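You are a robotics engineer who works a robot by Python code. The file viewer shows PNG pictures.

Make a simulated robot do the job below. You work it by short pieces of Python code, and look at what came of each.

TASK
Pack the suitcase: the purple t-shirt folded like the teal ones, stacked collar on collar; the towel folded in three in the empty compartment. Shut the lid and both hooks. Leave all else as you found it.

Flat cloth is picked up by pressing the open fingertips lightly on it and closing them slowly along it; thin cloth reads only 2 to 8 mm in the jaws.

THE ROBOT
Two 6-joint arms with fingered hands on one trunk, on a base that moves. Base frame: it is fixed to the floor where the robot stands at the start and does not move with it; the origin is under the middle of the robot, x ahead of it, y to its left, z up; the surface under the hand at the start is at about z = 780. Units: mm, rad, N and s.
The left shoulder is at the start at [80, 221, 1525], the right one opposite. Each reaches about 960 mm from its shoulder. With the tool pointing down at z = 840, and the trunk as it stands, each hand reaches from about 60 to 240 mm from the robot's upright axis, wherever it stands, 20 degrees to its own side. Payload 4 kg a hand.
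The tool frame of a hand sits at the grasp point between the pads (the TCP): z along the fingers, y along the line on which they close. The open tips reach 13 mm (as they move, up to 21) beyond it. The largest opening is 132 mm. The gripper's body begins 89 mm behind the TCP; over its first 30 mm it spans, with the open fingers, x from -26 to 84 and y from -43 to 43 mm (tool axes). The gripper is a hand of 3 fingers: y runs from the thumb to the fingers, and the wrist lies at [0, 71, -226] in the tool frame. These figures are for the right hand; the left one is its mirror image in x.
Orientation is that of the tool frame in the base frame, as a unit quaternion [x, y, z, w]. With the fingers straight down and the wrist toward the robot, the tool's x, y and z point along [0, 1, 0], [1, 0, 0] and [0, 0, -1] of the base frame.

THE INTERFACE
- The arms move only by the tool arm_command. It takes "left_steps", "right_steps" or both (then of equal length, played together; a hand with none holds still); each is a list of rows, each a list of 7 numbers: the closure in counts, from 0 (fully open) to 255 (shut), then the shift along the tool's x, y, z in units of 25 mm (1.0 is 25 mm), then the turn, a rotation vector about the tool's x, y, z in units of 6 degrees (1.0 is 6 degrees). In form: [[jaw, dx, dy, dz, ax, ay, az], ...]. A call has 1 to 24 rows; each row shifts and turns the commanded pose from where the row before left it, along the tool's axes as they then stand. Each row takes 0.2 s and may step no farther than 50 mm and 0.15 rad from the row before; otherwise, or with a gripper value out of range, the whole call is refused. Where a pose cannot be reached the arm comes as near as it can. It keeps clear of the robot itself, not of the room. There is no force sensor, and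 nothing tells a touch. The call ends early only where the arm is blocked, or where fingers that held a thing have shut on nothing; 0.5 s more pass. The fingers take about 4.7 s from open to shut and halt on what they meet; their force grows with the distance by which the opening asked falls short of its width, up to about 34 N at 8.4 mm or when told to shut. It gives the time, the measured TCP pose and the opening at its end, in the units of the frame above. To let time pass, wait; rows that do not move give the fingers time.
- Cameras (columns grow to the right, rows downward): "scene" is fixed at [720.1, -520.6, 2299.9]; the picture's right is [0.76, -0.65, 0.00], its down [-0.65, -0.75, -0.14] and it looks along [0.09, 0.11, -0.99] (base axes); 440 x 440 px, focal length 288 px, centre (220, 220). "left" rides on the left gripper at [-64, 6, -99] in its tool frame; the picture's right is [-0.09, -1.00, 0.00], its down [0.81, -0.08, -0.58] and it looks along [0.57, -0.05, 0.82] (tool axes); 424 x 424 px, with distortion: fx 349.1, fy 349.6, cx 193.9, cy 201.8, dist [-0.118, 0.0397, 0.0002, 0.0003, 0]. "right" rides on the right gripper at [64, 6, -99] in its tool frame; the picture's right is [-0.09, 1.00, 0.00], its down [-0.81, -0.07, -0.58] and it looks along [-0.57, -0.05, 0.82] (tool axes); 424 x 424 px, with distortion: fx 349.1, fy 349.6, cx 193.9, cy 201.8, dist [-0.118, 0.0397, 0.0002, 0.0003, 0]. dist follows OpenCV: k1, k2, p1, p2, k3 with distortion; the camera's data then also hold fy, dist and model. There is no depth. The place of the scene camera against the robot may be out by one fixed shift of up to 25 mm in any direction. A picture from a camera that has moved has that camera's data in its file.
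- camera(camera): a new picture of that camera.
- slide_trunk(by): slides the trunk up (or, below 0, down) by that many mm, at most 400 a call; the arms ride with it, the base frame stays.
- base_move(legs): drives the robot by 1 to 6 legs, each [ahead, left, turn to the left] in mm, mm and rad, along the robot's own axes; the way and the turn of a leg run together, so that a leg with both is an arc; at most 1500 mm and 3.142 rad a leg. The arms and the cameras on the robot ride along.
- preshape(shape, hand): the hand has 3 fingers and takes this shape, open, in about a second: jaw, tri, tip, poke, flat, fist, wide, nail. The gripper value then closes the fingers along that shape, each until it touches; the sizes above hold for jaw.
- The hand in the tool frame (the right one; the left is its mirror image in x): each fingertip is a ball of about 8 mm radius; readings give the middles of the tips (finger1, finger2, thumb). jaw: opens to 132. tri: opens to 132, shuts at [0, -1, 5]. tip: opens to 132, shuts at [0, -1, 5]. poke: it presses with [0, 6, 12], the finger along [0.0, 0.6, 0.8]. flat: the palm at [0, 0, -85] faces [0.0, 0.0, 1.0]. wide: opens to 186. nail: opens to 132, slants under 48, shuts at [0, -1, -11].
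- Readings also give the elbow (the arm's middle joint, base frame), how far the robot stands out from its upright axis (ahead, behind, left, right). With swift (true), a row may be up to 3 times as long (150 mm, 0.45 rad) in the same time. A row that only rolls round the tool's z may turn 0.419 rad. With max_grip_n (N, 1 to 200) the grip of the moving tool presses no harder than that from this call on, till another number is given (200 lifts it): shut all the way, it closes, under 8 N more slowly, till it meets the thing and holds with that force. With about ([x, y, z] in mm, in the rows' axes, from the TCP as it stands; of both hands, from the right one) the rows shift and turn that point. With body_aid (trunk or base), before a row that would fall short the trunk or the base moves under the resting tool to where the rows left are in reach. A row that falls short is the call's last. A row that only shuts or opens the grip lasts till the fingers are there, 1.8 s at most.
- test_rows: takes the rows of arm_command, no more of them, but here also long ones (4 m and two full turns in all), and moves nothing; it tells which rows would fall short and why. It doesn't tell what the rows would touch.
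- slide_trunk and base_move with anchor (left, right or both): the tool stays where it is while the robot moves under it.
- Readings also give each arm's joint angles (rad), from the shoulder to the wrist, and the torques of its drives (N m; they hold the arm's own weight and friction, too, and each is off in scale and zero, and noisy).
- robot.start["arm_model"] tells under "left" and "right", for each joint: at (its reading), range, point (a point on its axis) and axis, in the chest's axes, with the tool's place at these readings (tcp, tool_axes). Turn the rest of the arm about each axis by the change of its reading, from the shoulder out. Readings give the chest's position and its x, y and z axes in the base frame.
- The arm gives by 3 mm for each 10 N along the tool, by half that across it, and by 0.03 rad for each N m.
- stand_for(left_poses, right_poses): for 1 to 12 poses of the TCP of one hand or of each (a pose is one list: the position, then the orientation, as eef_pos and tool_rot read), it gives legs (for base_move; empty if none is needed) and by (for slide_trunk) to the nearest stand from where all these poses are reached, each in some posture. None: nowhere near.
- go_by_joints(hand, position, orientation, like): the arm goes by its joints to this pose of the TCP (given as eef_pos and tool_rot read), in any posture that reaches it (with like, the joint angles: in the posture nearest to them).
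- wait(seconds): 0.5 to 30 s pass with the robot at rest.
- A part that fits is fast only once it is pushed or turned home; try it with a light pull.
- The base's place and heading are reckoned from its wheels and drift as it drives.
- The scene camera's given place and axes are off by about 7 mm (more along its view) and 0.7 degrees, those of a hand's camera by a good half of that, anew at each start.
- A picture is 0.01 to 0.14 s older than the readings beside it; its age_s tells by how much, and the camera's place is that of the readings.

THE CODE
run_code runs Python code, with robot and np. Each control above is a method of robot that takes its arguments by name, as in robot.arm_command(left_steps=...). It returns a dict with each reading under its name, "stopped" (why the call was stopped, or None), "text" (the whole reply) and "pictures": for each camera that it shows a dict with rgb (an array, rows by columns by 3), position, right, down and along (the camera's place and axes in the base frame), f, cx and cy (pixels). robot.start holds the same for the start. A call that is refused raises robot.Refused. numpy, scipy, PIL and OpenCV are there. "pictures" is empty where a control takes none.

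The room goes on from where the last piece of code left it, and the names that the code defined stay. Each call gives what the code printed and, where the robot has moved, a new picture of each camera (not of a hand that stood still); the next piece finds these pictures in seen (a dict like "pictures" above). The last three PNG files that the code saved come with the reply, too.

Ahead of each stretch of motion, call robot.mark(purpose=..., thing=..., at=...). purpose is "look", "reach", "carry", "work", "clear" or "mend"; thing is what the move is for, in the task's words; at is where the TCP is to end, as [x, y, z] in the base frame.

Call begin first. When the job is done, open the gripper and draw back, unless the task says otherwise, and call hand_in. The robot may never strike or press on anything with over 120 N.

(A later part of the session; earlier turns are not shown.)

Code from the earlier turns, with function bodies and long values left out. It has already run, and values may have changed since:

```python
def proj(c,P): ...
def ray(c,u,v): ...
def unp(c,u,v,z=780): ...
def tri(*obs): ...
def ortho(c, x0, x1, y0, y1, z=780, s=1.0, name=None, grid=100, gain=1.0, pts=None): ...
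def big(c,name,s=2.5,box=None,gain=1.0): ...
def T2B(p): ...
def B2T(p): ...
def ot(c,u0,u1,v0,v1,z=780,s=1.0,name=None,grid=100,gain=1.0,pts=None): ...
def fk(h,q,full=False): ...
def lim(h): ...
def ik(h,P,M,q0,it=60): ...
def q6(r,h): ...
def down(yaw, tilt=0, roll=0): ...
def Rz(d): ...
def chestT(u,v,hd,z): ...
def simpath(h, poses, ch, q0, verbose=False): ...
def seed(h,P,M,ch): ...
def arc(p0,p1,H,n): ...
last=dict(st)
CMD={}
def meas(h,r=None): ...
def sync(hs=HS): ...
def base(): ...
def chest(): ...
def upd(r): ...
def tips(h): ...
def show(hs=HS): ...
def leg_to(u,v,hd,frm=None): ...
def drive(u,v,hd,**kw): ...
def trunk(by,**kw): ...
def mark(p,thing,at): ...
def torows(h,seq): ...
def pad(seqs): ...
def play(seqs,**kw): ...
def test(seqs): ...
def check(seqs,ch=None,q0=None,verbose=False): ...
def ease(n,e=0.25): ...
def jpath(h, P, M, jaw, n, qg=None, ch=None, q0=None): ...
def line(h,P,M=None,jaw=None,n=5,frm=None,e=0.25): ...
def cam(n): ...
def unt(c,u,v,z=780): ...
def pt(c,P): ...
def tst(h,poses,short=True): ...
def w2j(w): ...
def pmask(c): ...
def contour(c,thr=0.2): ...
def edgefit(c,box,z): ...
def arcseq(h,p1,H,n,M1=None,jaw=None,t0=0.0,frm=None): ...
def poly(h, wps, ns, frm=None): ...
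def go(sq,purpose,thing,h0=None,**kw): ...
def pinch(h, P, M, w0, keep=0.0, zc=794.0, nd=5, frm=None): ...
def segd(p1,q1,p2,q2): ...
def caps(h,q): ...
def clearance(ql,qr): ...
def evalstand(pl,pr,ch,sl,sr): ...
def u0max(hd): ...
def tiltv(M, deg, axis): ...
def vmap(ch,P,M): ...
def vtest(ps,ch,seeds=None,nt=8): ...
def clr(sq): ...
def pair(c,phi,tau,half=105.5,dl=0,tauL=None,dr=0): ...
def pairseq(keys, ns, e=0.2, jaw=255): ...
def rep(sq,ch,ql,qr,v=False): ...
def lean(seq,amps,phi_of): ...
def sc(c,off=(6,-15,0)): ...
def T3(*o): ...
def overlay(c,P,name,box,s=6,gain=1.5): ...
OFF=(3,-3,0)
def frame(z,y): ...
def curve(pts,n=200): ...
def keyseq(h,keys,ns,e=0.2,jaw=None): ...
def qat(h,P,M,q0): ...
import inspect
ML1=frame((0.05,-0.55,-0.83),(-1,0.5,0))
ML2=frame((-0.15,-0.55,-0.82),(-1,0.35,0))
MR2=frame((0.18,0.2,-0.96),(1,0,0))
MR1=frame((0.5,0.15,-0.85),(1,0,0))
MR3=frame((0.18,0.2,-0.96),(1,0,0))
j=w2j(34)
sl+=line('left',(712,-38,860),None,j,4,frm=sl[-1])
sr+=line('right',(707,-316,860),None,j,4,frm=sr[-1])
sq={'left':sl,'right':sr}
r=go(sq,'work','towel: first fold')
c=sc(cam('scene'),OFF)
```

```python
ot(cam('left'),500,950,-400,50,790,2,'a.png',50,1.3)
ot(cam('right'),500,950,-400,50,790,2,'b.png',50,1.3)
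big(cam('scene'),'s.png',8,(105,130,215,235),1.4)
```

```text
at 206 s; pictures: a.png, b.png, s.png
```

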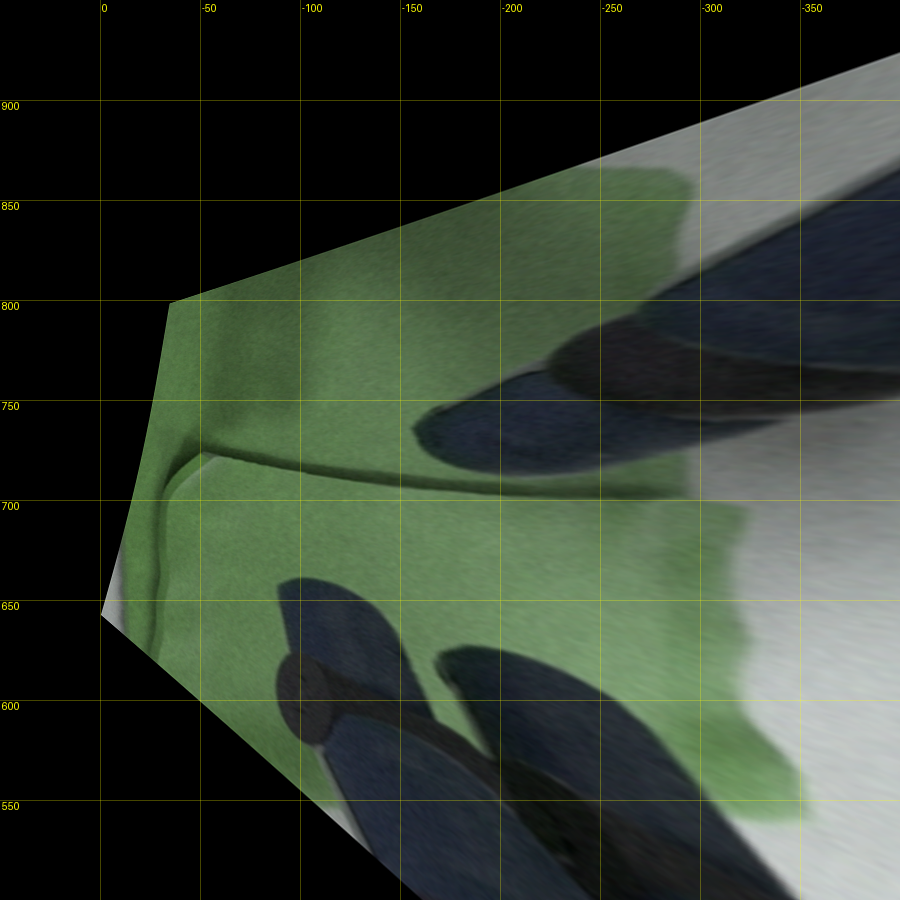

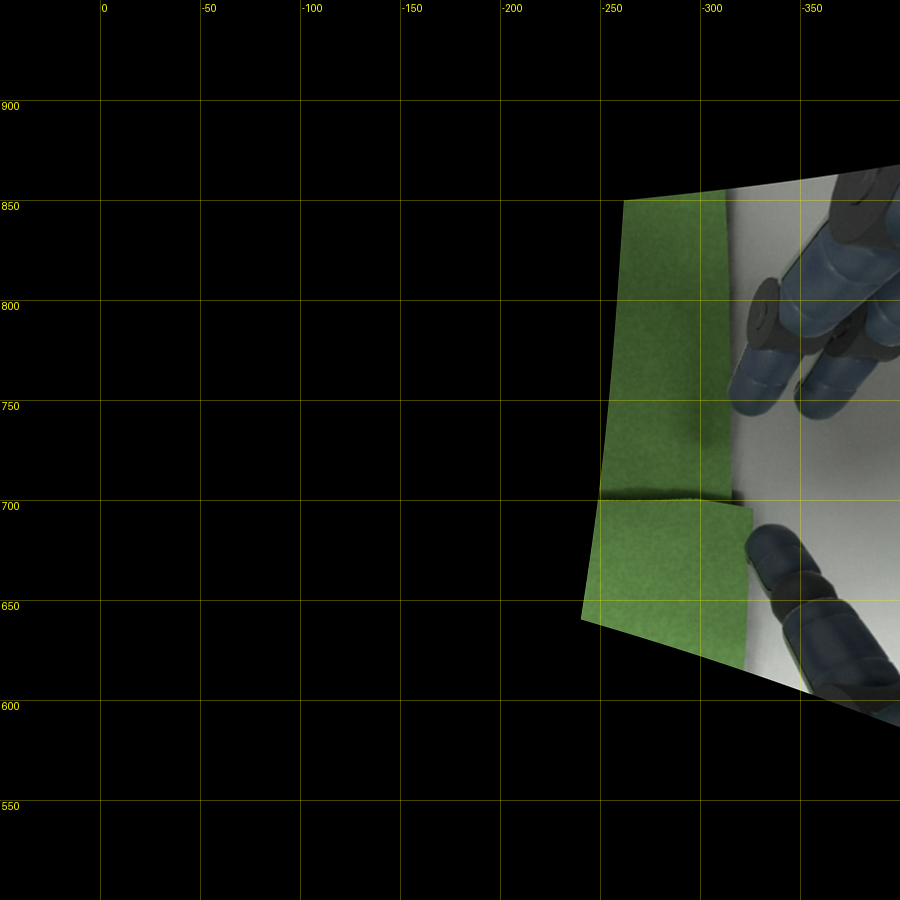

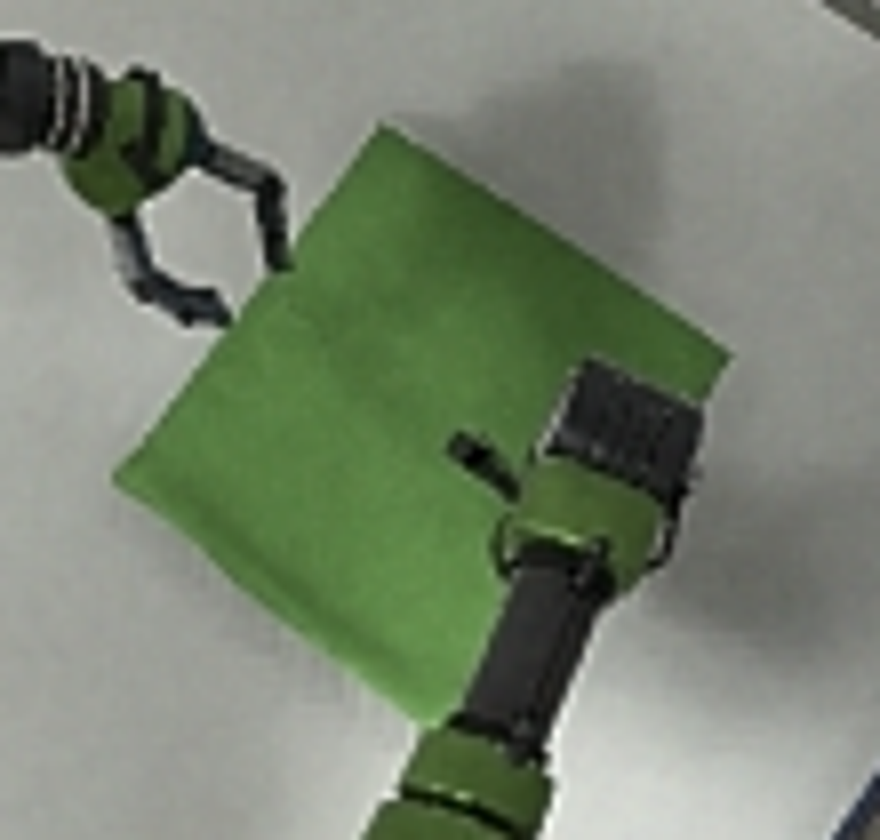

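```python
def pathB(tR0,tR1,tR2,yl=168):
    pl=[((872,-48,794),down(yl)),((800,-48,868),tiltv(down(yl),0,(0,1,0))),((728,-48,935),down(yl)),((660,-48,872),down(yl)),((595,-48,808),down(yl))]
    pr=[((872,-302,794),down(0,tR0)),((800,-302,868),down(0,(tR0+tR1)/2)),((728,-302,935),down(0,tR1)),((660,-302,872),down(0,(tR2+tR1)/2)),((595,-302,808),down(0,tR2))]
    return pl,pr
for bu in [200,230,255]:
  for bv in [-313,-230,-170]:
    for cz in [1380,1420,1450,1485]:
        ch=chestT(bu+5,bv+2,0.5,cz)
        pl,pr=pathB(0,30,30)
        ol=simpath('left',pl,ch,q6(last,'left'));orr=simpath('right',pr,ch,q6(last,'right'))
        print(bu,bv,cz,'L err',[round(x[0]) for x in ol],'m',round(min(x[1] for x in ol),2),'R err',[round(x[0]) for x in orr],'q4',[round(x[4][4],2) for x in orr],'q2',round(orr[0][4][2],2),round(ol[0][4][2],2))
```

```text
200 -313 1380 L err [0, 0, 0, 0, 0] m 0.17 R err [63, 500, 91, 58, 48] q4 [np.float64(-1.74), np.float64(2.01), np.float64(2.01), np.float64(2.01), np.float64(1.92)] q2 0.03 1.17
200 -313 1420 L err [0, 0, 0, 0, 0] m 0.19 R err [80, 593, 66, 52, 49] q4 [np.float64(-1.69), np.float64(1.99), np.float64(2.01), np.float64(1.99), np.float64(1.81)] q2 0.03 1.02
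200 -313 1450 L err [0, 0, 0, 0, 0] m 0.22 R err [94, 691, 57, 53, 50] q4 [np.float64(-1.65), np.float64(1.92), np.float64(2.01), np.float64(1.91), np.float64(1.72)] q2 0.03 0.88
200 -313 1485 L err [0, 0, 0, 0, 0] m 0.24 R err [111, 32, 57, 54, 49] q4 [np.float64(-1.6), np.float64(1.81), np.float64(1.96), np.float64(1.81), np.float64(1.62)] q2 0.03 0.65
200 -230 1380 L err [0, 0, 4, 3, 3] m 0.0 R err [45, 652, 113, 72, 58] q4 [np.float64(-1.76), np.float64(2.01), np.float64(2.01), np.float64(2.01), np.float64(1.94)] q2 0.03 1.19
200 -230 1420 L err [0, 0, 1, 0, 1] m 0.0 R err [62, 660, 83, 62, 59] q4 [np.float64(-1.7), np.float64(2.01), np.float64(2.01), np.float64(2.01), np.float64(1.82)] q2 0.03 1.04
200 -230 1450 L err [0, 0, 0, 0, 0] m 0.0 R err [76, 677, 70, 63, 59] q4 [np.float64(-1.66), np.float64(2.01), np.float64(2.01), np.float64(1.94), np.float64(1.74)] q2 0.03 0.9
200 -230 1485 L err [0, 0, 0, 0, 0] m 0.01 R err [94, 719, 66, 63, 58] q4 [np.float64(-1.61), np.float64(2.01), np.float64(2.0), np.float64(1.84), np.float64(1.64)] q2 0.03 0.67
200 -170 1380 L err [17, 25, 33, 43, 61] m 0.0 R err [36, 691, 126, 83, 68] q4 [np.float64(-1.76), np.float64(1.87), np.float64(2.01), np.float64(2.01), np.float64(1.95)] q2 0.03 1.16
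200 -170 1420 L err [15, 25, 33, 44, 64] m 0.0 R err [54, 689, 95, 71, 69] q4 [np.float64(-1.71), np.float64(2.01), np.float64(2.01), np.float64(2.01), np.float64(1.83)] q2 0.03 1.0
200 -170 1450 L err [13, 25, 33, 45, 66] m 0.0 R err [68, 716, 80, 72, 68] q4 [np.float64(-1.67), np.float64(2.01), np.float64(2.01), np.float64(1.95), np.float64(1.75)] q2 0.03 0.85
200 -170 1485 L err [9, 24, 33, 46, 69] m 0.0 R err [86, 731, 74, 72, 68] q4 [np.float64(-1.62), np.float64(2.01), np.float64(2.01), np.float64(1.85), np.float64(1.65)] q2 0.03 0.61
230 -313 1380 L err [0, 0, 0, 0, 0] m 0.17 R err [40, 60, 97, 56, 45] q4 [np.float64(-1.74), np.float64(2.01), np.float64(2.01), np.float64(2.01), np.float64(1.91)] q2 0.03 1.31
230 -313 1420 L err [0, 0, 0, 0, 0] m 0.2 R err [58, 574, 68, 50, 47] q4 [np.float64(-1.68), np.float64(2.01), np.float64(2.01), np.float64(1.99), np.float64(1.8)] q2 0.03 1.17
230 -313 1450 L err [0, 0, 0, 0, 0] m 0.22 R err [72, 597, 56, 51, 47] q4 [np.float64(-1.64), np.float64(2.01), np.float64(2.01), np.float64(1.91), np.float64(1.71)] q2 0.03 1.05
230 -313 1485 L err [0, 0, 0, 0, 0] m 0.25 R err [90, 616, 55, 52, 47] q4 [np.float64(-1.59), np.float64(2.01), np.float64(1.97), np.float64(1.81), np.float64(1.61)] q2 0.03 0.87
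230 -230 1380 L err [0, 0, 5, 5, 6] m 0.0 R err [22, 471, 861, 941, 1054] q4 [np.float64(-1.75), np.float64(2.01), np.float64(1.97), np.float64(1.85), np.float64(1.72)] q2 0.03 1.32
230 -230 1420 L err [0, 0, 3, 2, 4] m 0.0 R err [40, 569, 86, 60, 56] q4 [np.float64(-1.69), np.float64(2.01), np.float64(2.01), np.float64(2.01), np.float64(1.81)] q2 0.03 1.19
230 -230 1450 L err [0, 0, 1, 0, 2] m 0.0 R err [54, 659, 70, 61, 56] q4 [np.float64(-1.65), np.float64(2.01), np.float64(2.01), np.float64(1.93), np.float64(1.72)] q2 0.03 1.07
230 -230 1485 L err [0, 0, 0, 0, 0] m 0.0 R err [72, 583, 64, 61, 56] q4 [np.float64(-1.61), np.float64(2.01), np.float64(2.01), np.float64(1.83), np.float64(1.62)] q2 0.03 0.89
230 -170 1380 L err [20, 28, 36, 49, 72] m 0.0 R err [10, 98, 110, 43, 0] q4 [np.float64(-1.95), np.float64(-2.01), np.float64(-2.01), np.float64(-2.01), np.float64(-1.91)] q2 0.41 1.29
230 -170 1420 L err [19, 28, 37, 50, 76] m 0.0 R err [31, 670, 97, 70, 67] q4 [np.float64(-1.7), np.float64(1.93), np.float64(2.01), np.float64(2.01), np.float64(1.81)] q2 0.03 1.16
230 -170 1450 L err [17, 28, 37, 51, 79] m 0.0 R err [46, 703, 80, 70, 66] q4 [np.float64(-1.66), np.float64(1.88), np.float64(2.01), np.float64(1.95), np.float64(1.73)] q2 0.03 1.03
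230 -170 1485 L err [15, 28, 37, 53, 83] m 0.0 R err [64, 673, 73, 71, 66] q4 [np.float64(-1.61), np.float64(1.95), np.float64(2.01), np.float64(1.85), np.float64(1.63)] q2 0.03 0.85
255 -313 1380 L err [0, 0, 0, 0, 0] m 0.18 R err [22, 158, 100, 55, 43] q4 [np.float64(-1.73), np.float64(2.01), np.float64(2.01), np.float64(2.01), np.float64(1.9)] q2 0.03 1.41
255 -313 1420 L err [0, 0, 0, 0, 0] m 0.21 R err [40, 205, 70, 48, 45] q4 [np.float64(-1.67), np.float64(2.01), np.float64(2.01), np.float64(1.99), np.float64(1.79)] q2 0.03 1.28
255 -313 1450 L err [0, 0, 0, 0, 0] m 0.24 R err [55, 415, 56, 49, 45] q4 [np.float64(-1.63), np.float64(2.01), np.float64(2.01), np.float64(1.91), np.float64(1.7)] q2 0.03 1.17
255 -313 1485 L err [0, 0, 0, 0, 0] m 0.26 R err [73, 425, 53, 50, 45] q4 [np.float64(-1.59), np.float64(2.01), np.float64(1.98), np.float64(1.81), np.float64(1.6)] q2 0.03 1.01
255 -230 1380 L err [0, 0, 6, 6, 9] m 0.0 R err [0, 96, 106, 37, 0] q4 [np.float64(-1.89), np.float64(-2.01), np.float64(-2.01), np.float64(-2.01), np.float64(-1.89)] q2 0.32 1.42
255 -230 1420 L err [0, 0, 4, 4, 8] m 0.0 R err [22, 267, 86, 58, 54] q4 [np.float64(-1.69), np.float64(2.01), np.float64(2.01), np.float64(2.01), np.float64(1.79)] q2 0.03 1.3
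255 -230 1450 L err [0, 0, 2, 2, 6] m 0.0 R err [37, 529, 69, 59, 54] q4 [np.float64(-1.65), np.float64(2.01), np.float64(2.01), np.float64(1.93), np.float64(1.7)] q2 0.03 1.18
255 -230 1485 L err [0, 0, 0, 0, 4] m 0.0 R err [55, 1286, 1260, 1329, 1379] q4 [np.float64(-1.6), np.float64(1.02), np.float64(1.25), np.float64(1.5), np.float64(1.72)] q2 0.03 1.03
255 -170 1380 L err [23, 31, 39, 54, 83] m 0.0 R err [4, 109, 115, 40, 0] q4 [np.float64(-2.01), np.float64(-2.01), np.float64(-2.01), np.float64(-2.01), np.float64(-1.89)] q2 0.56 1.4
255 -170 1420 L err [22, 31, 40, 57, 88] m 0.0 R err [10, 68, 68, 1, 0] q4 [np.float64(-1.85), np.float64(-2.01), np.float64(-2.01), np.float64(-2.01), np.float64(-1.77)] q2 0.34 1.27
255 -170 1450 L err [21, 31, 41, 58, 92] m 0.0 R err [28, 1230, 1229, 1321, 1375] q4 [np.float64(-1.65), np.float64(0.81), np.float64(0.98), np.float64(1.27), np.float64(1.6)] q2 0.03 1.15
255 -170 1485 L err [19, 31, 42, 61, 98] m 0.0 R err [47, 1271, 1263, 1341, 1379] q4 [np.float64(-1.6), np.float64(0.86), np.float64(1.08), np.float64(1.41), np.float64(1.75)] q2 0.03 0.99
at 206 s; pictures: none, as the robot has not moved
```

```python
def pathB(yl=170,yr=178,t1=-15,t2=-15):
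    f=lambda y,t: tiltv(down(y),t,(0,1,0))
    pl=[((872,-48,794),f(yl,0)),((800,-48,868),f(yl,t1/2)),((728,-48,935),f(yl,t1)),((660,-48,872),f(yl,t1)),((595,-48,808),f(yl,t2)),((575,-70,795),f(yl,0)),((600,-70,1010),f(yl,0))]
    pr=[((872,-302,794),f(yr,0)),((800,-302,868),f(yr,t1/2)),((728,-302,935),f(yr,t1)),((660,-302,872),f(yr,t1)),((595,-302,808),f(yr,t2)),((565,-280,795),f(yr,0)),((600,-280,1010),f(yr,0))]
    return pl,pr
print(pathB()[0][2][1][:,2])
sl0=[0.1,0.5,0.9,0,-1.2,2.8];sr0=[-0.3,0.5,0.9,0,-1.2,-2.7]
for bu in [160,200,230]:
  for bv in [-313,-260]:
    for cz in [1400,1450,1485]:
        ch=chestT(bu+5,bv+2,0.5,cz)
        pl,pr=pathB()
        ol=simpath('left',pl,ch,sl0);orr=simpath('right',pr,ch,sr0)
        print(bu,bv,cz,'L err',[round(x[0]) for x in ol],'m',round(min(x[1] for x in ol),2),'R err',[round(x[0]) for x in orr],'m',round(min(x[1] for x in orr),2),'q1min',round(min(x[4][1] for x in ol+orr),2),'q2',round(orr[0][4][2],2),round(ol[0][4][2],2),'clr',min(round(clearance(a[4],b[4])) for a,b in zip(ol,orr)))
```

```text
[ 0.26  0.   -0.97]
160 -313 1400 L err [0, 0, 0, 0, 0, 0, 0] m 0.07 R err [0, 0, 0, 0, 0, 0, 0] m 0.28 q1min -0.39 q2 0.46 0.86 clr 84
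160 -313 1450 L err [0, 0, 0, 0, 0, 0, 0] m 0.1 R err [29, 0, 0, 0, 0, 0, 0] m 0.4 q1min -0.37 q2 0.43 0.53 clr 84
160 -313 1485 L err [33, 0, 0, 0, 0, 0, 0] m 0.12 R err [48, 195, 194, 238, 295, 254, 173] m 0.0 q1min -0.34 q2 0.19 0.31 clr 48
160 -260 1400 L err [0, 0, 0, 0, 0, 3, 14] m 0.0 R err [0, 0, 0, 0, 0, 0, 0] m 0.29 q1min -0.4 q2 0.7 0.88 clr 84
160 -260 1450 L err [0, 0, 0, 0, 0, 0, 11] m 0.0 R err [9, 0, 0, 0, 0, 0, 0] m 0.26 q1min -0.38 q2 0.29 0.56 clr 84
160 -260 1485 L err [45, 0, 0, 0, 0, 0, 9] m 0.0 R err [37, 0, 0, 0, 0, 0, 0] m 0.4 q1min -0.36 q2 0.43 0.28 clr 84
200 -313 1400 L err [0, 0, 0, 0, 0, 0, 0] m 0.08 R err [0, 0, 0, 0, 0, 0, 0] m 0.23 q1min -0.49 q2 0.85 1.11 clr 84
200 -313 1450 L err [0, 0, 0, 0, 0, 0, 0] m 0.12 R err [0, 0, 0, 0, 0, 0, 0] m 0.37 q1min -0.46 q2 0.5 0.88 clr 84
200 -313 1485 L err [0, 0, 0, 0, 0, 0, 0] m 0.14 R err [59, 0, 0, 0, 0, 0, 0] m 0.27 q1min -0.44 q2 0.31 0.65 clr 84
200 -260 1400 L err [0, 0, 0, 0, 0, 6, 15] m 0.0 R err [0, 0, 0, 0, 0, 0, 0] m 0.25 q1min -0.51 q2 0.98 1.12 clr 84
200 -260 1450 L err [0, 0, 0, 0, 0, 3, 13] m 0.0 R err [0, 0, 0, 0, 0, 0, 0] m 0.34 q1min -0.49 q2 0.72 0.9 clr 84
200 -260 1485 L err [0, 0, 0, 0, 0, 0, 11] m 0.0 R err [0, 0, 0, 0, 0, 0, 0] m 0.27 q1min -0.46 q2 0.31 0.68 clr 84
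230 -313 1400 L err [0, 0, 0, 0, 0, 0, 0] m 0.0 R err [0, 0, 0, 0, 0, 0, 0] m 0.2 q1min -0.57 q2 1.02 1.25 clr 84
230 -313 1450 L err [0, 0, 0, 0, 0, 0, 0] m 0.1 R err [0, 0, 0, 0, 0, 0, 0] m 0.33 q1min -0.54 q2 0.78 1.05 clr 84
230 -313 1485 L err [0, 0, 0, 0, 0, 0, 0] m 0.16 R err [0, 0, 0, 0, 0, 0, 0] m 0.43 q1min -0.51 q2 0.48 0.88 clr 84
230 -260 1400 L err [0, 0, 0, 0, 0, 9, 17] m 0.0 R err [0, 0, 0, 0, 0, 0, 0] m 0.19 q1min -0.6 q2 1.14 1.26 clr 84
230 -260 1450 L err [0, 0, 0, 0, 0, 6, 14] m 0.0 R err [0, 0, 0, 0, 0, 0, 0] m 0.28 q1min -0.56 q2 0.92 1.07 clr 84
230 -260 1485 L err [0, 0, 0, 0, 0, 4, 13] m 0.0 R err [0, 0, 0, 0, 0, 0, 0] m 0.35 q1min -0.53 q2 0.71 0.9 clr 84
at 206 s; pictures: none, as the robot has not moved
```

```python
def pathD(yl=90,yr=90,uL=715,uR=505):
    ks=[(-1130,1060),(-1130,960),(-1060,885),(-1005,808)]
    return [((uL,v,z),down(yl)) for v,z in ks],[((uR,v,z),down(yr)) for v,z in ks]
res=[]
for hd in [0,-15,-25,-35,-45,-55]:
  for bv in [-900,-820,-750,-680,-600]:
    for du in [0,-60]:
      for cz in [1400,1450,1500]:
        bu=u0max(hd)-10+du
        ch=chestT(bu,bv,hd,cz);pl,pr=pathD()
        e=evalstand(pl,pr,ch,[0,0.3,1.2,0,-1.2,2.0],[0,0.3,1.2,0,-1.2,-2.0])
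        if e: res.append((hd,round(bu),bv,cz,{k:round(float(x),2) for k,x in e.items()}))
for x in res:
    if x[4]['c']>40 and x[4]['q1']>-0.42 and x[4]['m']>0.1: print(x)
```

```text
(-15, 250, -750, 1500, {'m': 0.16, 'ez': 1127.05, 'c': 49.08, 'q1': -0.38, 'q2': 0.83, 'q0r': -0.47, 'q0l': -0.72})
(-15, 190, -750, 1500, {'m': 0.13, 'ez': 1123.19, 'c': 44.46, 'q1': -0.22, 'q2': 0.39, 'q0r': -0.43, 'q0l': -0.64})
(-15, 250, -680, 1450, {'m': 0.13, 'ez': 1073.26, 'c': 56.34, 'q1': -0.37, 'q2': 0.51, 'q0r': -0.18, 'q0l': -0.78})
(-25, 250, -750, 1500, {'m': 0.14, 'ez': 1123.35, 'c': 47.59, 'q1': -0.27, 'q2': 1.05, 'q0r': -0.61, 'q0l': -0.57})
(-25, 190, -750, 1500, {'m': 0.12, 'ez': 1123.15, 'c': 40.99, 'q1': -0.11, 'q2': 0.82, 'q0r': -0.58, 'q0l': -0.48})
(-25, 250, -680, 1450, {'m': 0.11, 'ez': 1073.25, 'c': 55.6, 'q1': -0.26, 'q2': 0.9, 'q0r': -0.36, 'q0l': -0.63})
(-25, 250, -680, 1500, {'m': 0.25, 'ez': 1123.37, 'c': 62.14, 'q1': -0.24, 'q2': 0.7, 'q0r': -0.36, 'q0l': -0.63})
(-35, 231, -750, 1500, {'m': 0.13, 'ez': 1123.16, 'c': 42.48, 'q1': -0.11, 'q2': 1.17, 'q0r': -0.73, 'q0l': -0.37})
(-35, 231, -680, 1450, {'m': 0.11, 'ez': 1073.14, 'c': 51.49, 'q1': -0.1, 'q2': 1.1, 'q0r': -0.53, 'q0l': -0.44})
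(-35, 231, -680, 1500, {'m': 0.23, 'ez': 1123.2, 'c': 56.59, 'q1': -0.09, 'q2': 0.91, 'q0r': -0.53, 'q0l': -0.44})
(-35, 171, -680, 1450, {'m': 0.13, 'ez': 1078.0, 'c': 42.24, 'q1': 0.06, 'q2': 0.89, 'q0r': -0.54, 'q0l': -0.35})
(-35, 171, -680, 1500, {'m': 0.24, 'ez': 1128.87, 'c': 50.4, 'q1': 0.07, 'q2': 0.63, 'q0r': -0.54, 'q0l': -0.35})
(-35, 231, -600, 1450, {'m': 0.22, 'ez': 1073.46, 'c': 64.98, 'q1': -0.06, 'q2': 0.45, 'q0r': -0.3, 'q0l': -0.5})
(-45, 208, -680, 1450, {'m': 0.15, 'ez': 1078.35, 'c': 44.78, 'q1': 0.06, 'q2': 1.26, 'q0r': -0.68, 'q0l': -0.23})
(-45, 208, -680, 1500, {'m': 0.26, 'ez': 1129.61, 'c': 49.41, 'q1': 0.08, 'q2': 1.05, 'q0r': -0.68, 'q0l': -0.23})
(-45, 148, -680, 1500, {'m': 0.28, 'ez': 1146.03, 'c': 42.49, 'q1': 0.25, 'q2': 0.82, 'q0r': -0.69, 'q0l': -0.14})
(-45, 208, -600, 1400, {'m': 0.15, 'ez': 1030.8, 'c': 56.18, 'q1': 0.1, 'q2': 0.96, 'q0r': -0.49, 'q0l': -0.3})
(-45, 208, -600, 1450, {'m': 0.26, 'ez': 1081.49, 'c': 59.06, 'q1': 0.11, 'q2': 0.82, 'q0r': -0.49, 'q0l': -0.3})
(-45, 208, -600, 1500, {'m': 0.37, 'ez': 1134.22, 'c': 65.36, 'q1': 0.14, 'q2': 0.58, 'q0r': -0.49, 'q0l': -0.3})
(-45, 148, -600, 1400, {'m': 0.2, 'ez': 1047.58, 'c': 46.22, 'q1': 0.26, 'q2': 0.7, 'q0r': -0.52, 'q0l': -0.22})
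(-45, 148, -600, 1450, {'m': 0.29, 'ez': 1100.04, 'c': 52.15, 'q1': 0.28, 'q2': 0.44, 'q0r': -0.52, 'q0l': -0.22})
(-55, 187, -680, 1500, {'m': 0.31, 'ez': 1141.49, 'c': 40.53, 'q1': 0.2, 'q2': 1.07, 'q0r': -0.82, 'q0l': -0.01})
(-55, 187, -600, 1400, {'m': 0.23, 'ez': 1048.41, 'c': 49.0, 'q1': 0.26, 'q2': 1.15, 'q0r': -0.65, 'q0l': -0.08})
(-55, 187, -600, 1450, {'m': 0.32, 'ez': 1100.98, 'c': 51.33, 'q1': 0.28, 'q2': 1.03, 'q0r': -0.65, 'q0l': -0.08})
(-55, 187, -600, 1500, {'m': 0.4, 'ez': 1157.91, 'c': 57.05, 'q1': 0.33, 'q2': 0.84, 'q0r': -0.65, 'q0l': -0.08})
(-55, 127, -600, 1450, {'m': 0.38, 'ez': 1136.17, 'c': 42.95, 'q1': 0.48, 'q2': 0.79, 'q0r': -0.69, 'q0l': -0.0})
(-55, 127, -600, 1500, {'m': 0.45, 'ez': 1194.56, 'c': 51.39, 'q1': 0.52, 'q2': 0.49, 'q0r': -0.69, 'q0l': -0.0})
at 206 s; pictures: none, as the robot has not moved
```

```python
j=w2j(30)
sl=line('left',(780,-50,880),down(170),j,12)
sr=jpath('right',(780,-300,880),down(178),j,22,qg=[-0.3,0.6,0.7,0,-1.0,-2.7])
sq={'left':sl,'right':sr}
check(sq);clr(sq)
print([np.round(x[0]) for x in sr[::3]])
test(sq)
```

```text
left n 12 err 0.1 margin 0.23 elbow z 1155 maxdq 0.09 step 7 mm 0.065 rad qend [ 0.1   0.41  1.12  0.23 -0.87  2.77]
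right n 22 err 0.2 margin 0.22 elbow z 1192 maxdq 0.14 step 14 mm 0.175 rad qend [-0.42  0.58  0.85 -0.4  -0.82 -2.5 ]
arm clearance 121
[array([ 711., -312.,  860.]), array([ 737., -285.,  866.]), array([ 751., -259.,  875.]), array([ 751., -243.,  880.]), array([ 747., -241.,  879.]), array([ 747., -255.,  875.]), array([ 762., -281.,  874.]), array([ 780., -300.,  880.])]
every row is in reach
left fingertips at the last pose, as now bent (base frame): [[740.0, 165.0, 875.0], [743.0, 141.0, 875.0], [792.0, 157.0, 875.0]]
right fingertips at the last pose, as now bent (base frame): [[809.0, -106.0, 873.0], [804.0, -83.0, 873.0], [856.0, -83.0, 874.0]]
at 206 s; pictures: scene
```

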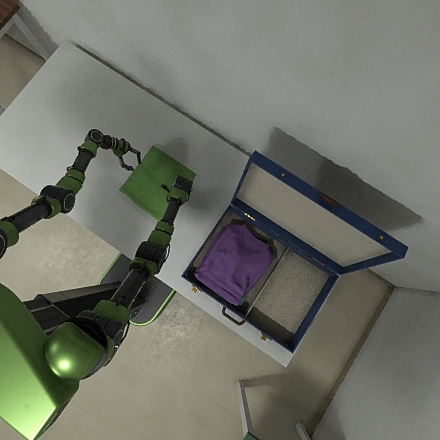

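```python
ch=chestT(231,-660,-35,1490);pl,pr=pathD()
simpath('left',pl,ch,[0,0.3,1.2,0,-1.2,2.0],True);simpath('right',pr,ch,[0,0.3,1.2,0,-1.2,-2.0],True)
print(lim('right'),lim('left'))
ch=chestT(200,-311,0.5,1440)
for y in [0,45,90,120,150,170,-45,-90,-150,-180]:
    for P in [(872,-300,794),(565,-280,795)]:
        q=seed('right',P,down(y),ch);print(y,P,np.round(q,2),round(ik('right',ch[1].T@(np.array(P)-ch[0]),ch[1].T@down(y),q)[1]))
print(robot.start['arm_model']['right'])
```

```text
l [  715 -1130  1060] e0.0 m0.38 el [ 551. -762. 1230.] q [-0.45  0.7   1.14  0.34 -1.23  2.62] dq0.62
l [  715 -1130   960] e0.0 m0.49 el [ 550. -761. 1228.] q [-0.45  0.7   0.86  0.39 -0.96  2.51] dq0.28
l [  715 -1060   885] e0.0 m0.60 el [ 534. -705. 1181.] q [-0.39  0.5   0.97  0.45 -0.91  2.4 ] dq0.19
l [  715 -1005   808] e0.0 m0.79 el [ 528. -676. 1164.] q [-0.34  0.42  0.87  0.57 -0.78  2.21] dq0.19
r [  505 -1130  1060] e0.0 m0.24 el [ 235. -922. 1122.] q [-0.14  0.11  2.07 -0.62 -1.77 -2.3 ] dq0.87
r [  505 -1130   960] e0.0 m0.48 el [ 205. -906. 1116.] q [-0.14  0.02  1.87 -0.61 -1.53 -2.13] dq0.24
r [  505 -1060   885] e0.0 m0.54 el [ 176. -889. 1113.] q [-0.32 -0.07  1.74 -0.67 -1.46 -1.86] dq0.27
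r [  505 -1005   808] e0.0 m0.62 el [ 173. -887. 1113.] q [-0.47 -0.08  1.52 -0.7  -1.39 -1.6 ] dq0.27
[[-1.87 -1.15  0.03 -2.86 -2.01 -3.  ]
 [ 1.87  2.16  2.57  2.86  2.01  3.  ]] [[-1.87 -1.15  0.03 -2.86 -2.01 -3.  ]
 [ 1.87  2.16  2.57  2.86  2.01  3.  ]]
0 (872, -300, 794) [-0.33  0.78  0.52  0.2  -1.89  0.33] 88
0 (565, -280, 795) [-0.61  0.16  1.35  0.44 -2.01  0.72] 21
45 (872, -300, 794) [-0.4   0.77  0.53 -0.22 -1.88 -0.36] 86
45 (565, -280, 795) [-0.72  0.21  1.31 -0.04 -2.01 -0.06] 65
90 (872, -300, 794) [-0.46  0.92  0.17 -0.59 -1.41 -0.9 ] 64
90 (565, -280, 795) [-0.84  0.15  1.37 -0.49 -2.01 -0.83] 7
120 (872, -300, 794) [-0.48  0.77  0.43 -0.7  -1.24 -1.37] 39
120 (565, -280, 795) [-0.89  0.06  1.48 -0.66 -1.78 -1.26] 0
150 (872, -300, 794) [-0.46  0.94  0.03 -0.88 -0.74 -1.55] 11
150 (565, -280, 795) [-0.9  -0.04  1.59 -0.69 -1.47 -1.67] 0
170 (872, -300, 794) [-0.43  0.73  0.44 -0.63 -0.67 -2.13] 0
170 (565, -280, 795) [-0.88 -0.1   1.65 -0.63 -1.24 -1.97] 0
-45 (872, -300, 794) [-0.27  0.73  0.56  0.57 -1.59  0.98] 60
-45 (565, -280, 795) [-0.53  0.04  1.5   0.68 -1.71  1.37] 0
-90 (872, -300, 794) [-0.26  0.73  0.49  0.72 -1.11  1.55] 25
-90 (565, -280, 795) [-0.56 -0.11  1.66  0.62 -1.21  2.02] 0
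-150 (872, -300, 794) [-0.35  0.65  0.6   0.2  -0.57  2.84] 0
-150 (565, -280, 795) [-0.76 -0.18  1.73 -0.2  -0.88 -2.82] 0
-180 (872, -300, 794) [-0.41  0.68  0.54 -0.47 -0.62 -2.42] 0
-180 (565, -280, 795) [-0.86 -0.12  1.68 -0.57 -1.13 -2.14] 0
{'at': [-0.46443, 0.91909, 0.0, 0.48154, 0.32481, -2.02004, 0.51103], 'range': [[-1.8675, 1.8675], [-1.15192, 2.16421], [0.0, 0.0], [0.03491, 2.56563], [-2.86234, 2.86234], [-2.00713, 2.00713], [-3.00197, 3.00197]], 'point': [[74.9, -223.4, 103.6], [75.2, -223.3, 0.0], [155.4, -183.1, -67.9], [362.9, -79.1, -196.1], [453.8, -33.6, -251.7], [658.8, 69.2, -290.3], [614.2, 69.3, -344.2]], 'axis': [[0.0032, 0.0016, -1.0], [0.448, -0.894, 0.0], [0.0, 0.0, 0.0], [0.448, -0.894, 0.0], [0.8816, 0.4418, -0.1659], [0.3772, -0.871, -0.3147], [-0.6383, 0.0016, -0.7698]], 'slides': [False, False, False, False, False, False, False], 'tcp': [589.4, 69.8, -516.3], 'tool_axes': [[-0.0009, 1.0, 0.0029], [1.0, 0.0009, 0.0058], [0.0058, 0.0029, -1.0]]}
at 206 s; pictures: none, as the robot has not moved
```

```python
show()
j=w2j(30)
sl=line('left',(780,-50,880),down(170),j,14)
sr=jpath('right',(780,-300,880),down(176),j,28,qg=[-0.3,0.6,0.7,0,-1.0,-2.5])
sq={'left':sl,'right':sr}
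check(sq)
r=go(sq,'reach','towel: far corners')
if r is not None and not r.get('stopped'):
    mark('reach','towel: far corners',(868,-50,835))
    drive(195,-313,0.5); trunk(-45); show()
c=sc(cam('scene'),OFF)
ot(c,500,1000,-450,100,784,1.6,'o1.png',50)
ot(cam('left'),750,950,-150,50,784,4,'a.png',25,1.3)
ot(cam('right'),750,950,-400,-200,784,4,'b.png',25,1.3)
```

```text
t 206.2 base [ 107.16 -313.31    0.47] chest z 1485.4
left P [712.37 -36.73 859.2 ] cmd-P [-0.37 -1.27  0.8 ] z [-0.15 -0.55 -0.82] yaw 161.9 w 32.6 jaw 190
   tips [[-12.0, 25.4, 5.0], [12.2, 23.1, 5.1], [-0.8, -26.0, 4.6]] q [ 0.38  0.48  0.83  0.96 -1.19  2.33] tq [ 0.67 20.18  7.89  0.59 -0.11 -0.07]
right P [ 705.98 -316.71  859.  ] cmd-P [1.02 0.71 1.  ] z [ 0.18  0.2  -0.96] yaw -2.3 w 33.5 jaw 190
   tips [[12.6, 25.6, 5.2], [-12.0, 25.2, 5.2], [-0.7, -25.9, 3.9]] q [-0.3   0.58  0.81  0.33 -1.82  0.26] tq [ 0.53 17.35  6.42  0.26 -0.15 -0.17]
left n 14 err 0.1 margin 0.23 elbow z 1155 maxdq 0.08 step 6 mm 0.056 rad qend [ 0.1   0.41  1.12  0.23 -0.87  2.77]
right n 28 err 0.1 margin 0.22 elbow z 1193 maxdq 0.11 step 11 mm 0.137 rad qend [-0.43  0.58  0.84 -0.43 -0.84 -2.45]
t 212.9 base [ 107.16 -313.31    0.47] chest z 1485.4
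left P [779.72 -48.87 879.3 ] cmd-P [ 0.28 -1.13  0.7 ] z [ 0.   -0.01 -1.  ] yaw 170.2 w 29.9 jaw 198
   tips [[-11.6, 23.2, 5.1], [12.2, 23.1, 5.1], [-0.7, -24.4, 4.5]] q [ 0.1   0.39  1.15  0.24 -0.87  2.78] tq [ 0.63 19.97  8.88  0.19  0.56 -0.08]
right P [ 779.37 -300.56  878.4 ] cmd-P [0.63 0.56 1.6 ] z [-0.   -0.01 -1.  ] yaw 175.5 w 30.4 jaw 198
   tips [[13.0, 23.6, 4.9], [-12.0, 23.0, 5.1], [0.3, -24.1, 4.7]] q [-0.43  0.57  0.87 -0.43 -0.85 -2.44] tq [-0.08 17.12  8.05 -0.29  0.71 -0.18]
t 216.3 base [ 200.78 -312.41    0.36] chest z 1440.5
left P [867.8  -48.56 835.  ] cmd-P [0. 0. 0.] z [ 0. -0. -1.] yaw 170.2 w 29.9 jaw 198
   tips [[-11.6, 23.2, 5.1], [12.2, 23.1, 5.1], [-0.7, -24.4, 4.5]] q [ 0.1   0.39  1.16  0.23 -0.88  2.78] tq [ 0.46 20.47  9.01  0.21  0.69 -0.11]
right P [ 868.13 -300.01  834.3 ] cmd-P [0. 0. 0.] z [-0.   -0.01 -1.  ] yaw 175.7 w 30.4 jaw 198
   tips [[13.0, 23.6, 4.9], [-12.0, 23.0, 5.1], [0.3, -24.1, 4.7]] q [-0.43  0.57  0.87 -0.43 -0.85 -2.45] tq [-0.17 18.46  7.03 -0.32  0.58 -0.13]
at 216 s; pictures: scene, right, left, o1.png, a.png, b.png
```

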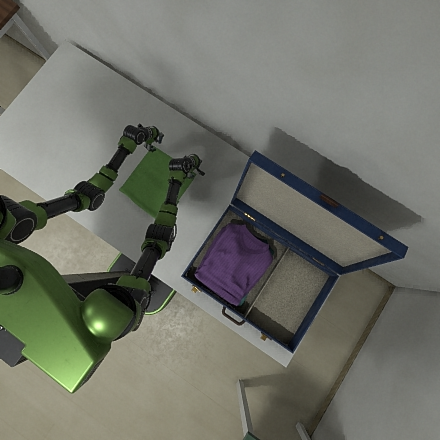

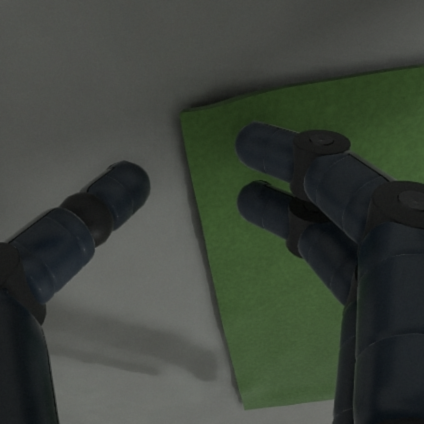

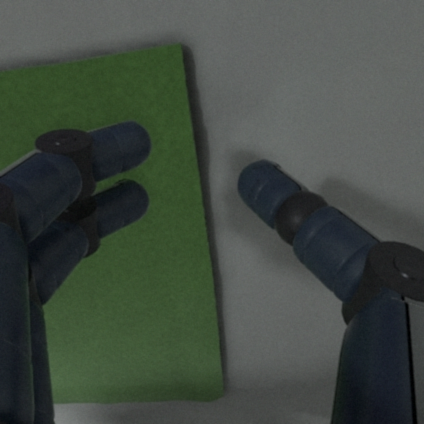

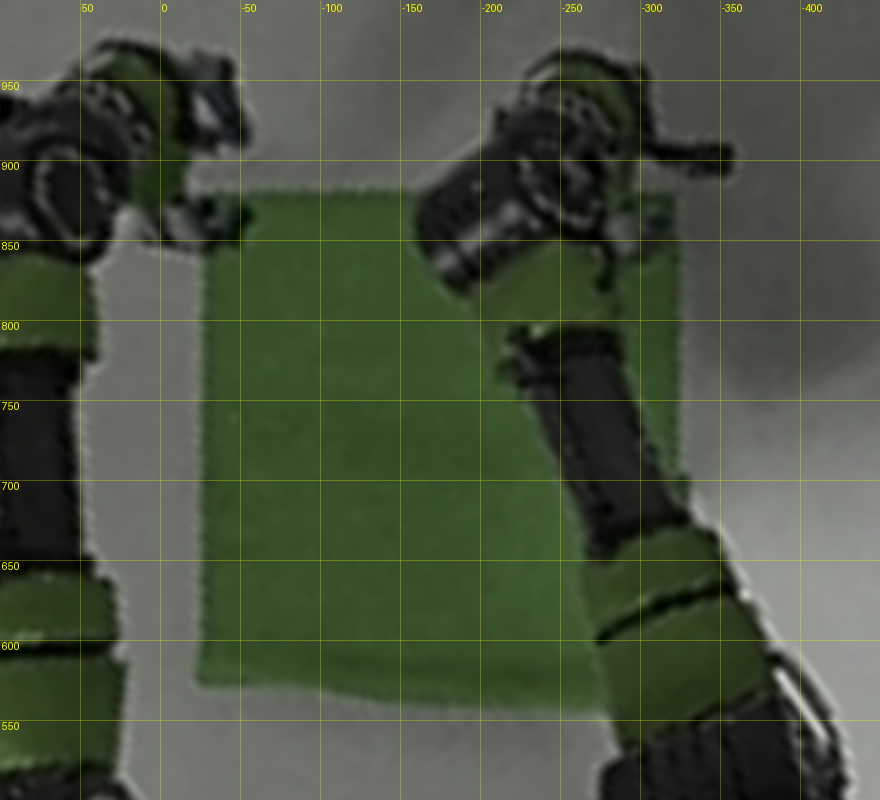

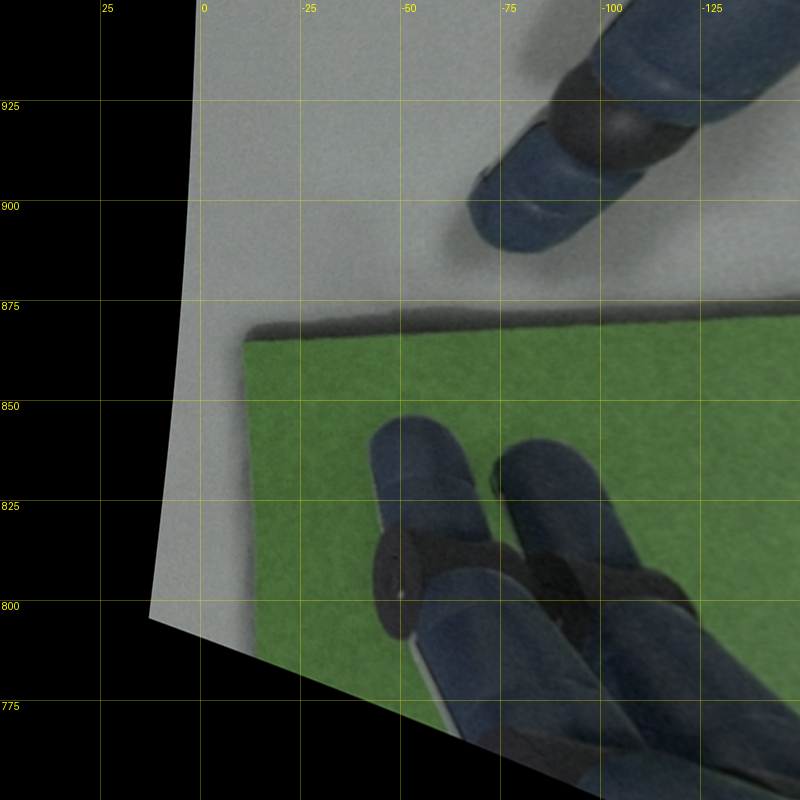

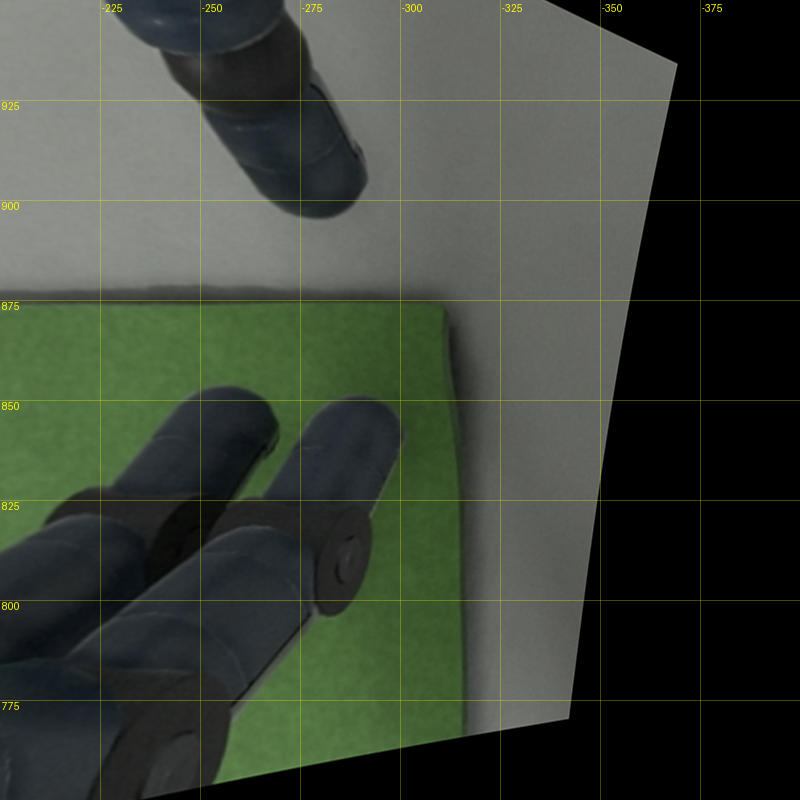

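```python
OFF=(-7,10,0)
sl=pinch('left',(861,-36),down(172),30,keep=-0.6,zc=794,nd=5)
sr=pinch('right',(868,-287),down(178),30,keep=-0.6,zc=794,nd=5)
sl+=line('left',sl[-1][0]+np.array([-22,0,32]),None,255,4,frm=sl[-1]); sr+=line('right',sr[-1][0]+np.array([-22,0,32]),None,255,4,frm=sr[-1])
sq={'left':sl,'right':sr}
check(sq)
r=go(sq,'reach','towel: far corners')
c=sc(cam('scene'),OFF)
ot(c,500,1000,-450,100,784,1.6,'o1.png',50)
big(cam('left'),'l.png',2,None,1.3); big(cam('right'),'r.png',2,None,1.3)
```

```text
left n 18 err 0.2 margin 0.22 elbow z 1094 maxdq 0.07 step 12 mm 0.008 rad qend [ 0.13  0.3   1.26  0.23 -0.89  2.78]
right n 18 err 0.2 margin 0.49 elbow z 1129 maxdq 0.11 step 12 mm 0.010 rad qend [-0.47  0.5   0.96 -0.42 -0.87 -2.46]
t 220.4 base [ 200.78 -312.41    0.36] chest z 1440.5
left P [831.89 -35.   826.  ] cmd-P [-0.91  0.13  0.  ] z [-0. -0. -1.] yaw 171.9 w 0.0 jaw 255
   tips [[-12.7, -4.0, 2.4], [12.1, -3.1, 1.2], [-0.2, 5.9, -1.2]] q [ 0.13  0.29  1.28  0.23 -0.9   2.79] tq [ 0.51 16.83  9.42  0.13  0.45 -0.05]
right P [ 837.91 -286.84  825.2 ] cmd-P [-0.01  0.12  0.8 ] z [-0. -0. -1.] yaw 177.8 w 0.0 jaw 255
   tips [[12.6, -3.2, 0.1], [-11.9, -4.9, 0.1], [0.0, 8.1, -3.5]] q [-0.47  0.48  0.99 -0.42 -0.88 -2.46] tq [-0.16 16.21  7.21 -0.15  0.42 -0.25]
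at 221 s; pictures: scene, right, left, o1.png, l.png, r.png
```

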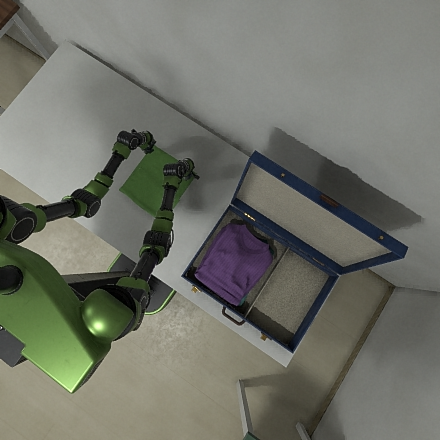

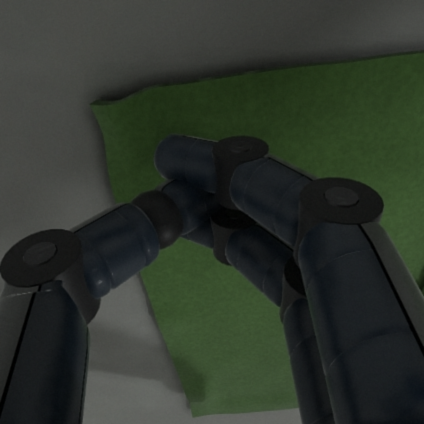

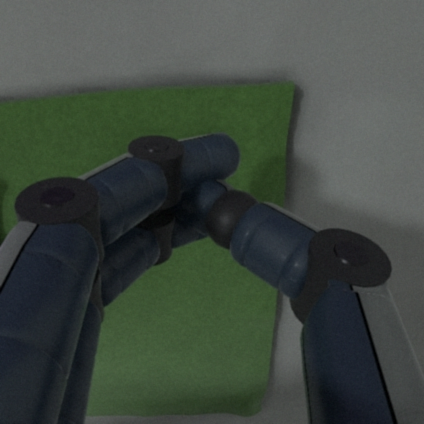

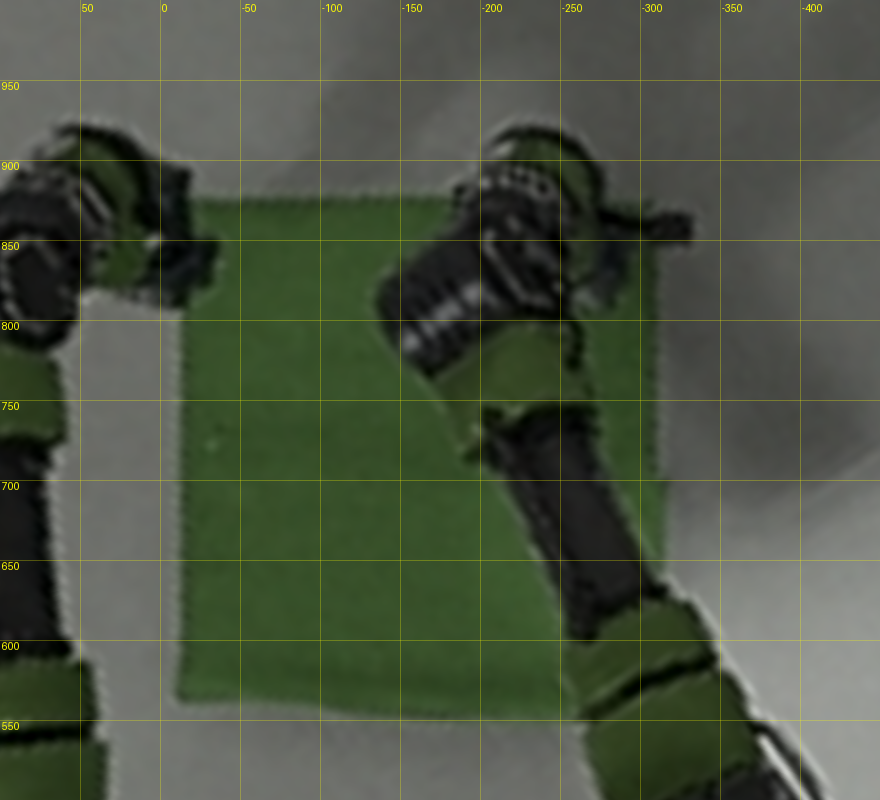

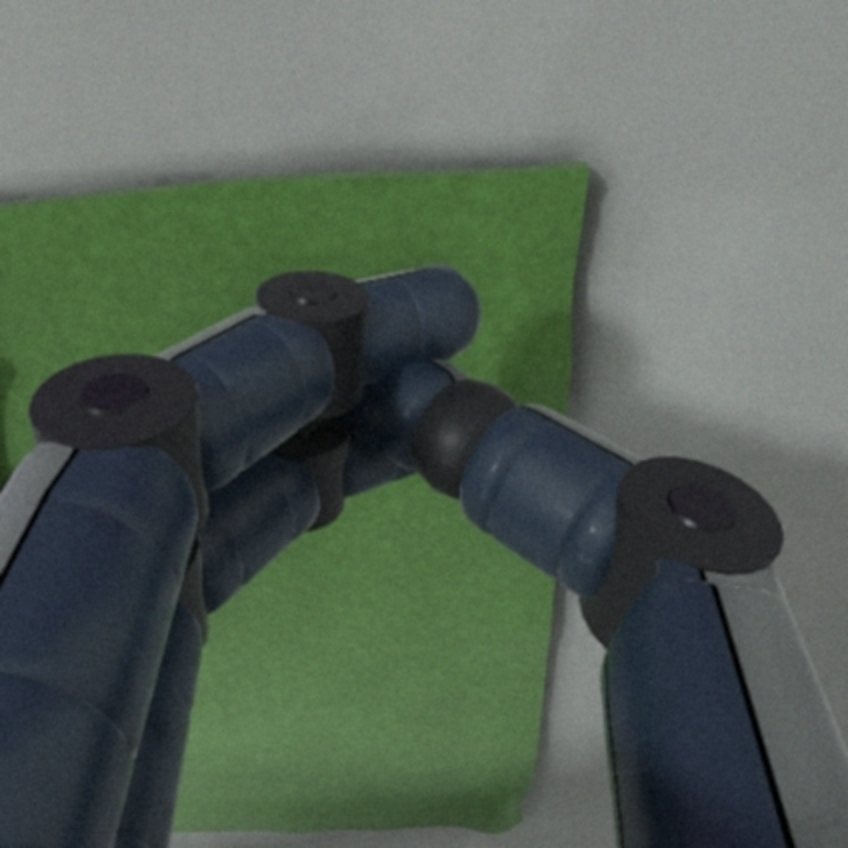

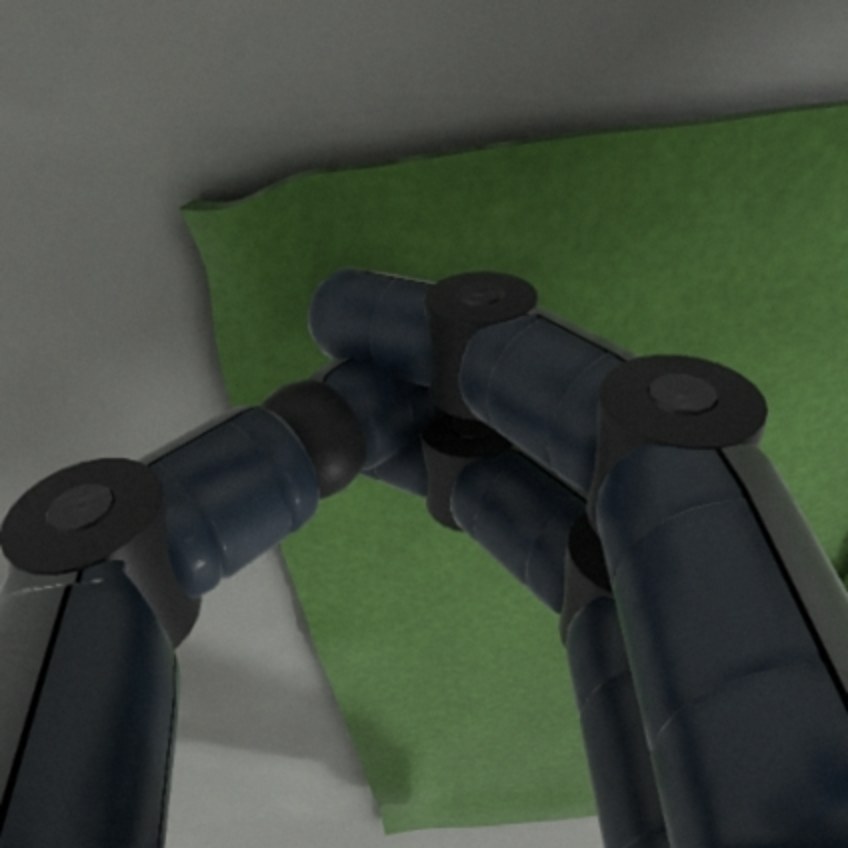

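```python
ot(cam('left'),750,950,-150,50,784,4,'a.png',25,1.3)
ot(cam('right'),750,950,-400,-200,784,4,'b.png',25,1.3)
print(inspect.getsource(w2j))
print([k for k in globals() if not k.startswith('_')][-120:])
```

```text
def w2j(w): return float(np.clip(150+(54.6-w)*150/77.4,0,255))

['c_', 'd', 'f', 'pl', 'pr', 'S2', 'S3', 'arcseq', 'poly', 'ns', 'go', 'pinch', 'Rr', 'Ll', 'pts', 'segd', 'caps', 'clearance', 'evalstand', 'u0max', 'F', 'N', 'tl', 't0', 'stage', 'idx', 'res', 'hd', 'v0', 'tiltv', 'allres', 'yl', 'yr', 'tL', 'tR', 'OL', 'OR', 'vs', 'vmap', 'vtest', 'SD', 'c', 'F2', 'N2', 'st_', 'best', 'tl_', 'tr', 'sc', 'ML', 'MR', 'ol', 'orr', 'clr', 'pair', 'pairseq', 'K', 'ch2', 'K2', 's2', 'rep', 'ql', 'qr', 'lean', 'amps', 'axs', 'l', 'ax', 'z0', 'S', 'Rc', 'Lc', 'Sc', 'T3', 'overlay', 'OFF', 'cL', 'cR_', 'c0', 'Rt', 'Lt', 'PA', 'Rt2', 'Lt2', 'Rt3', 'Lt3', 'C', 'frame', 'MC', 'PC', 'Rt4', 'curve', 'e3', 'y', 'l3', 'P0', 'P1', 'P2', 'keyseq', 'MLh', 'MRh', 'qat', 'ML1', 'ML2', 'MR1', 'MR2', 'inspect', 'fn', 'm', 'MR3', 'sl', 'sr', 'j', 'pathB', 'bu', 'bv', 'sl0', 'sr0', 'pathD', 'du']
at 221 s; pictures: a.png, b.png
```

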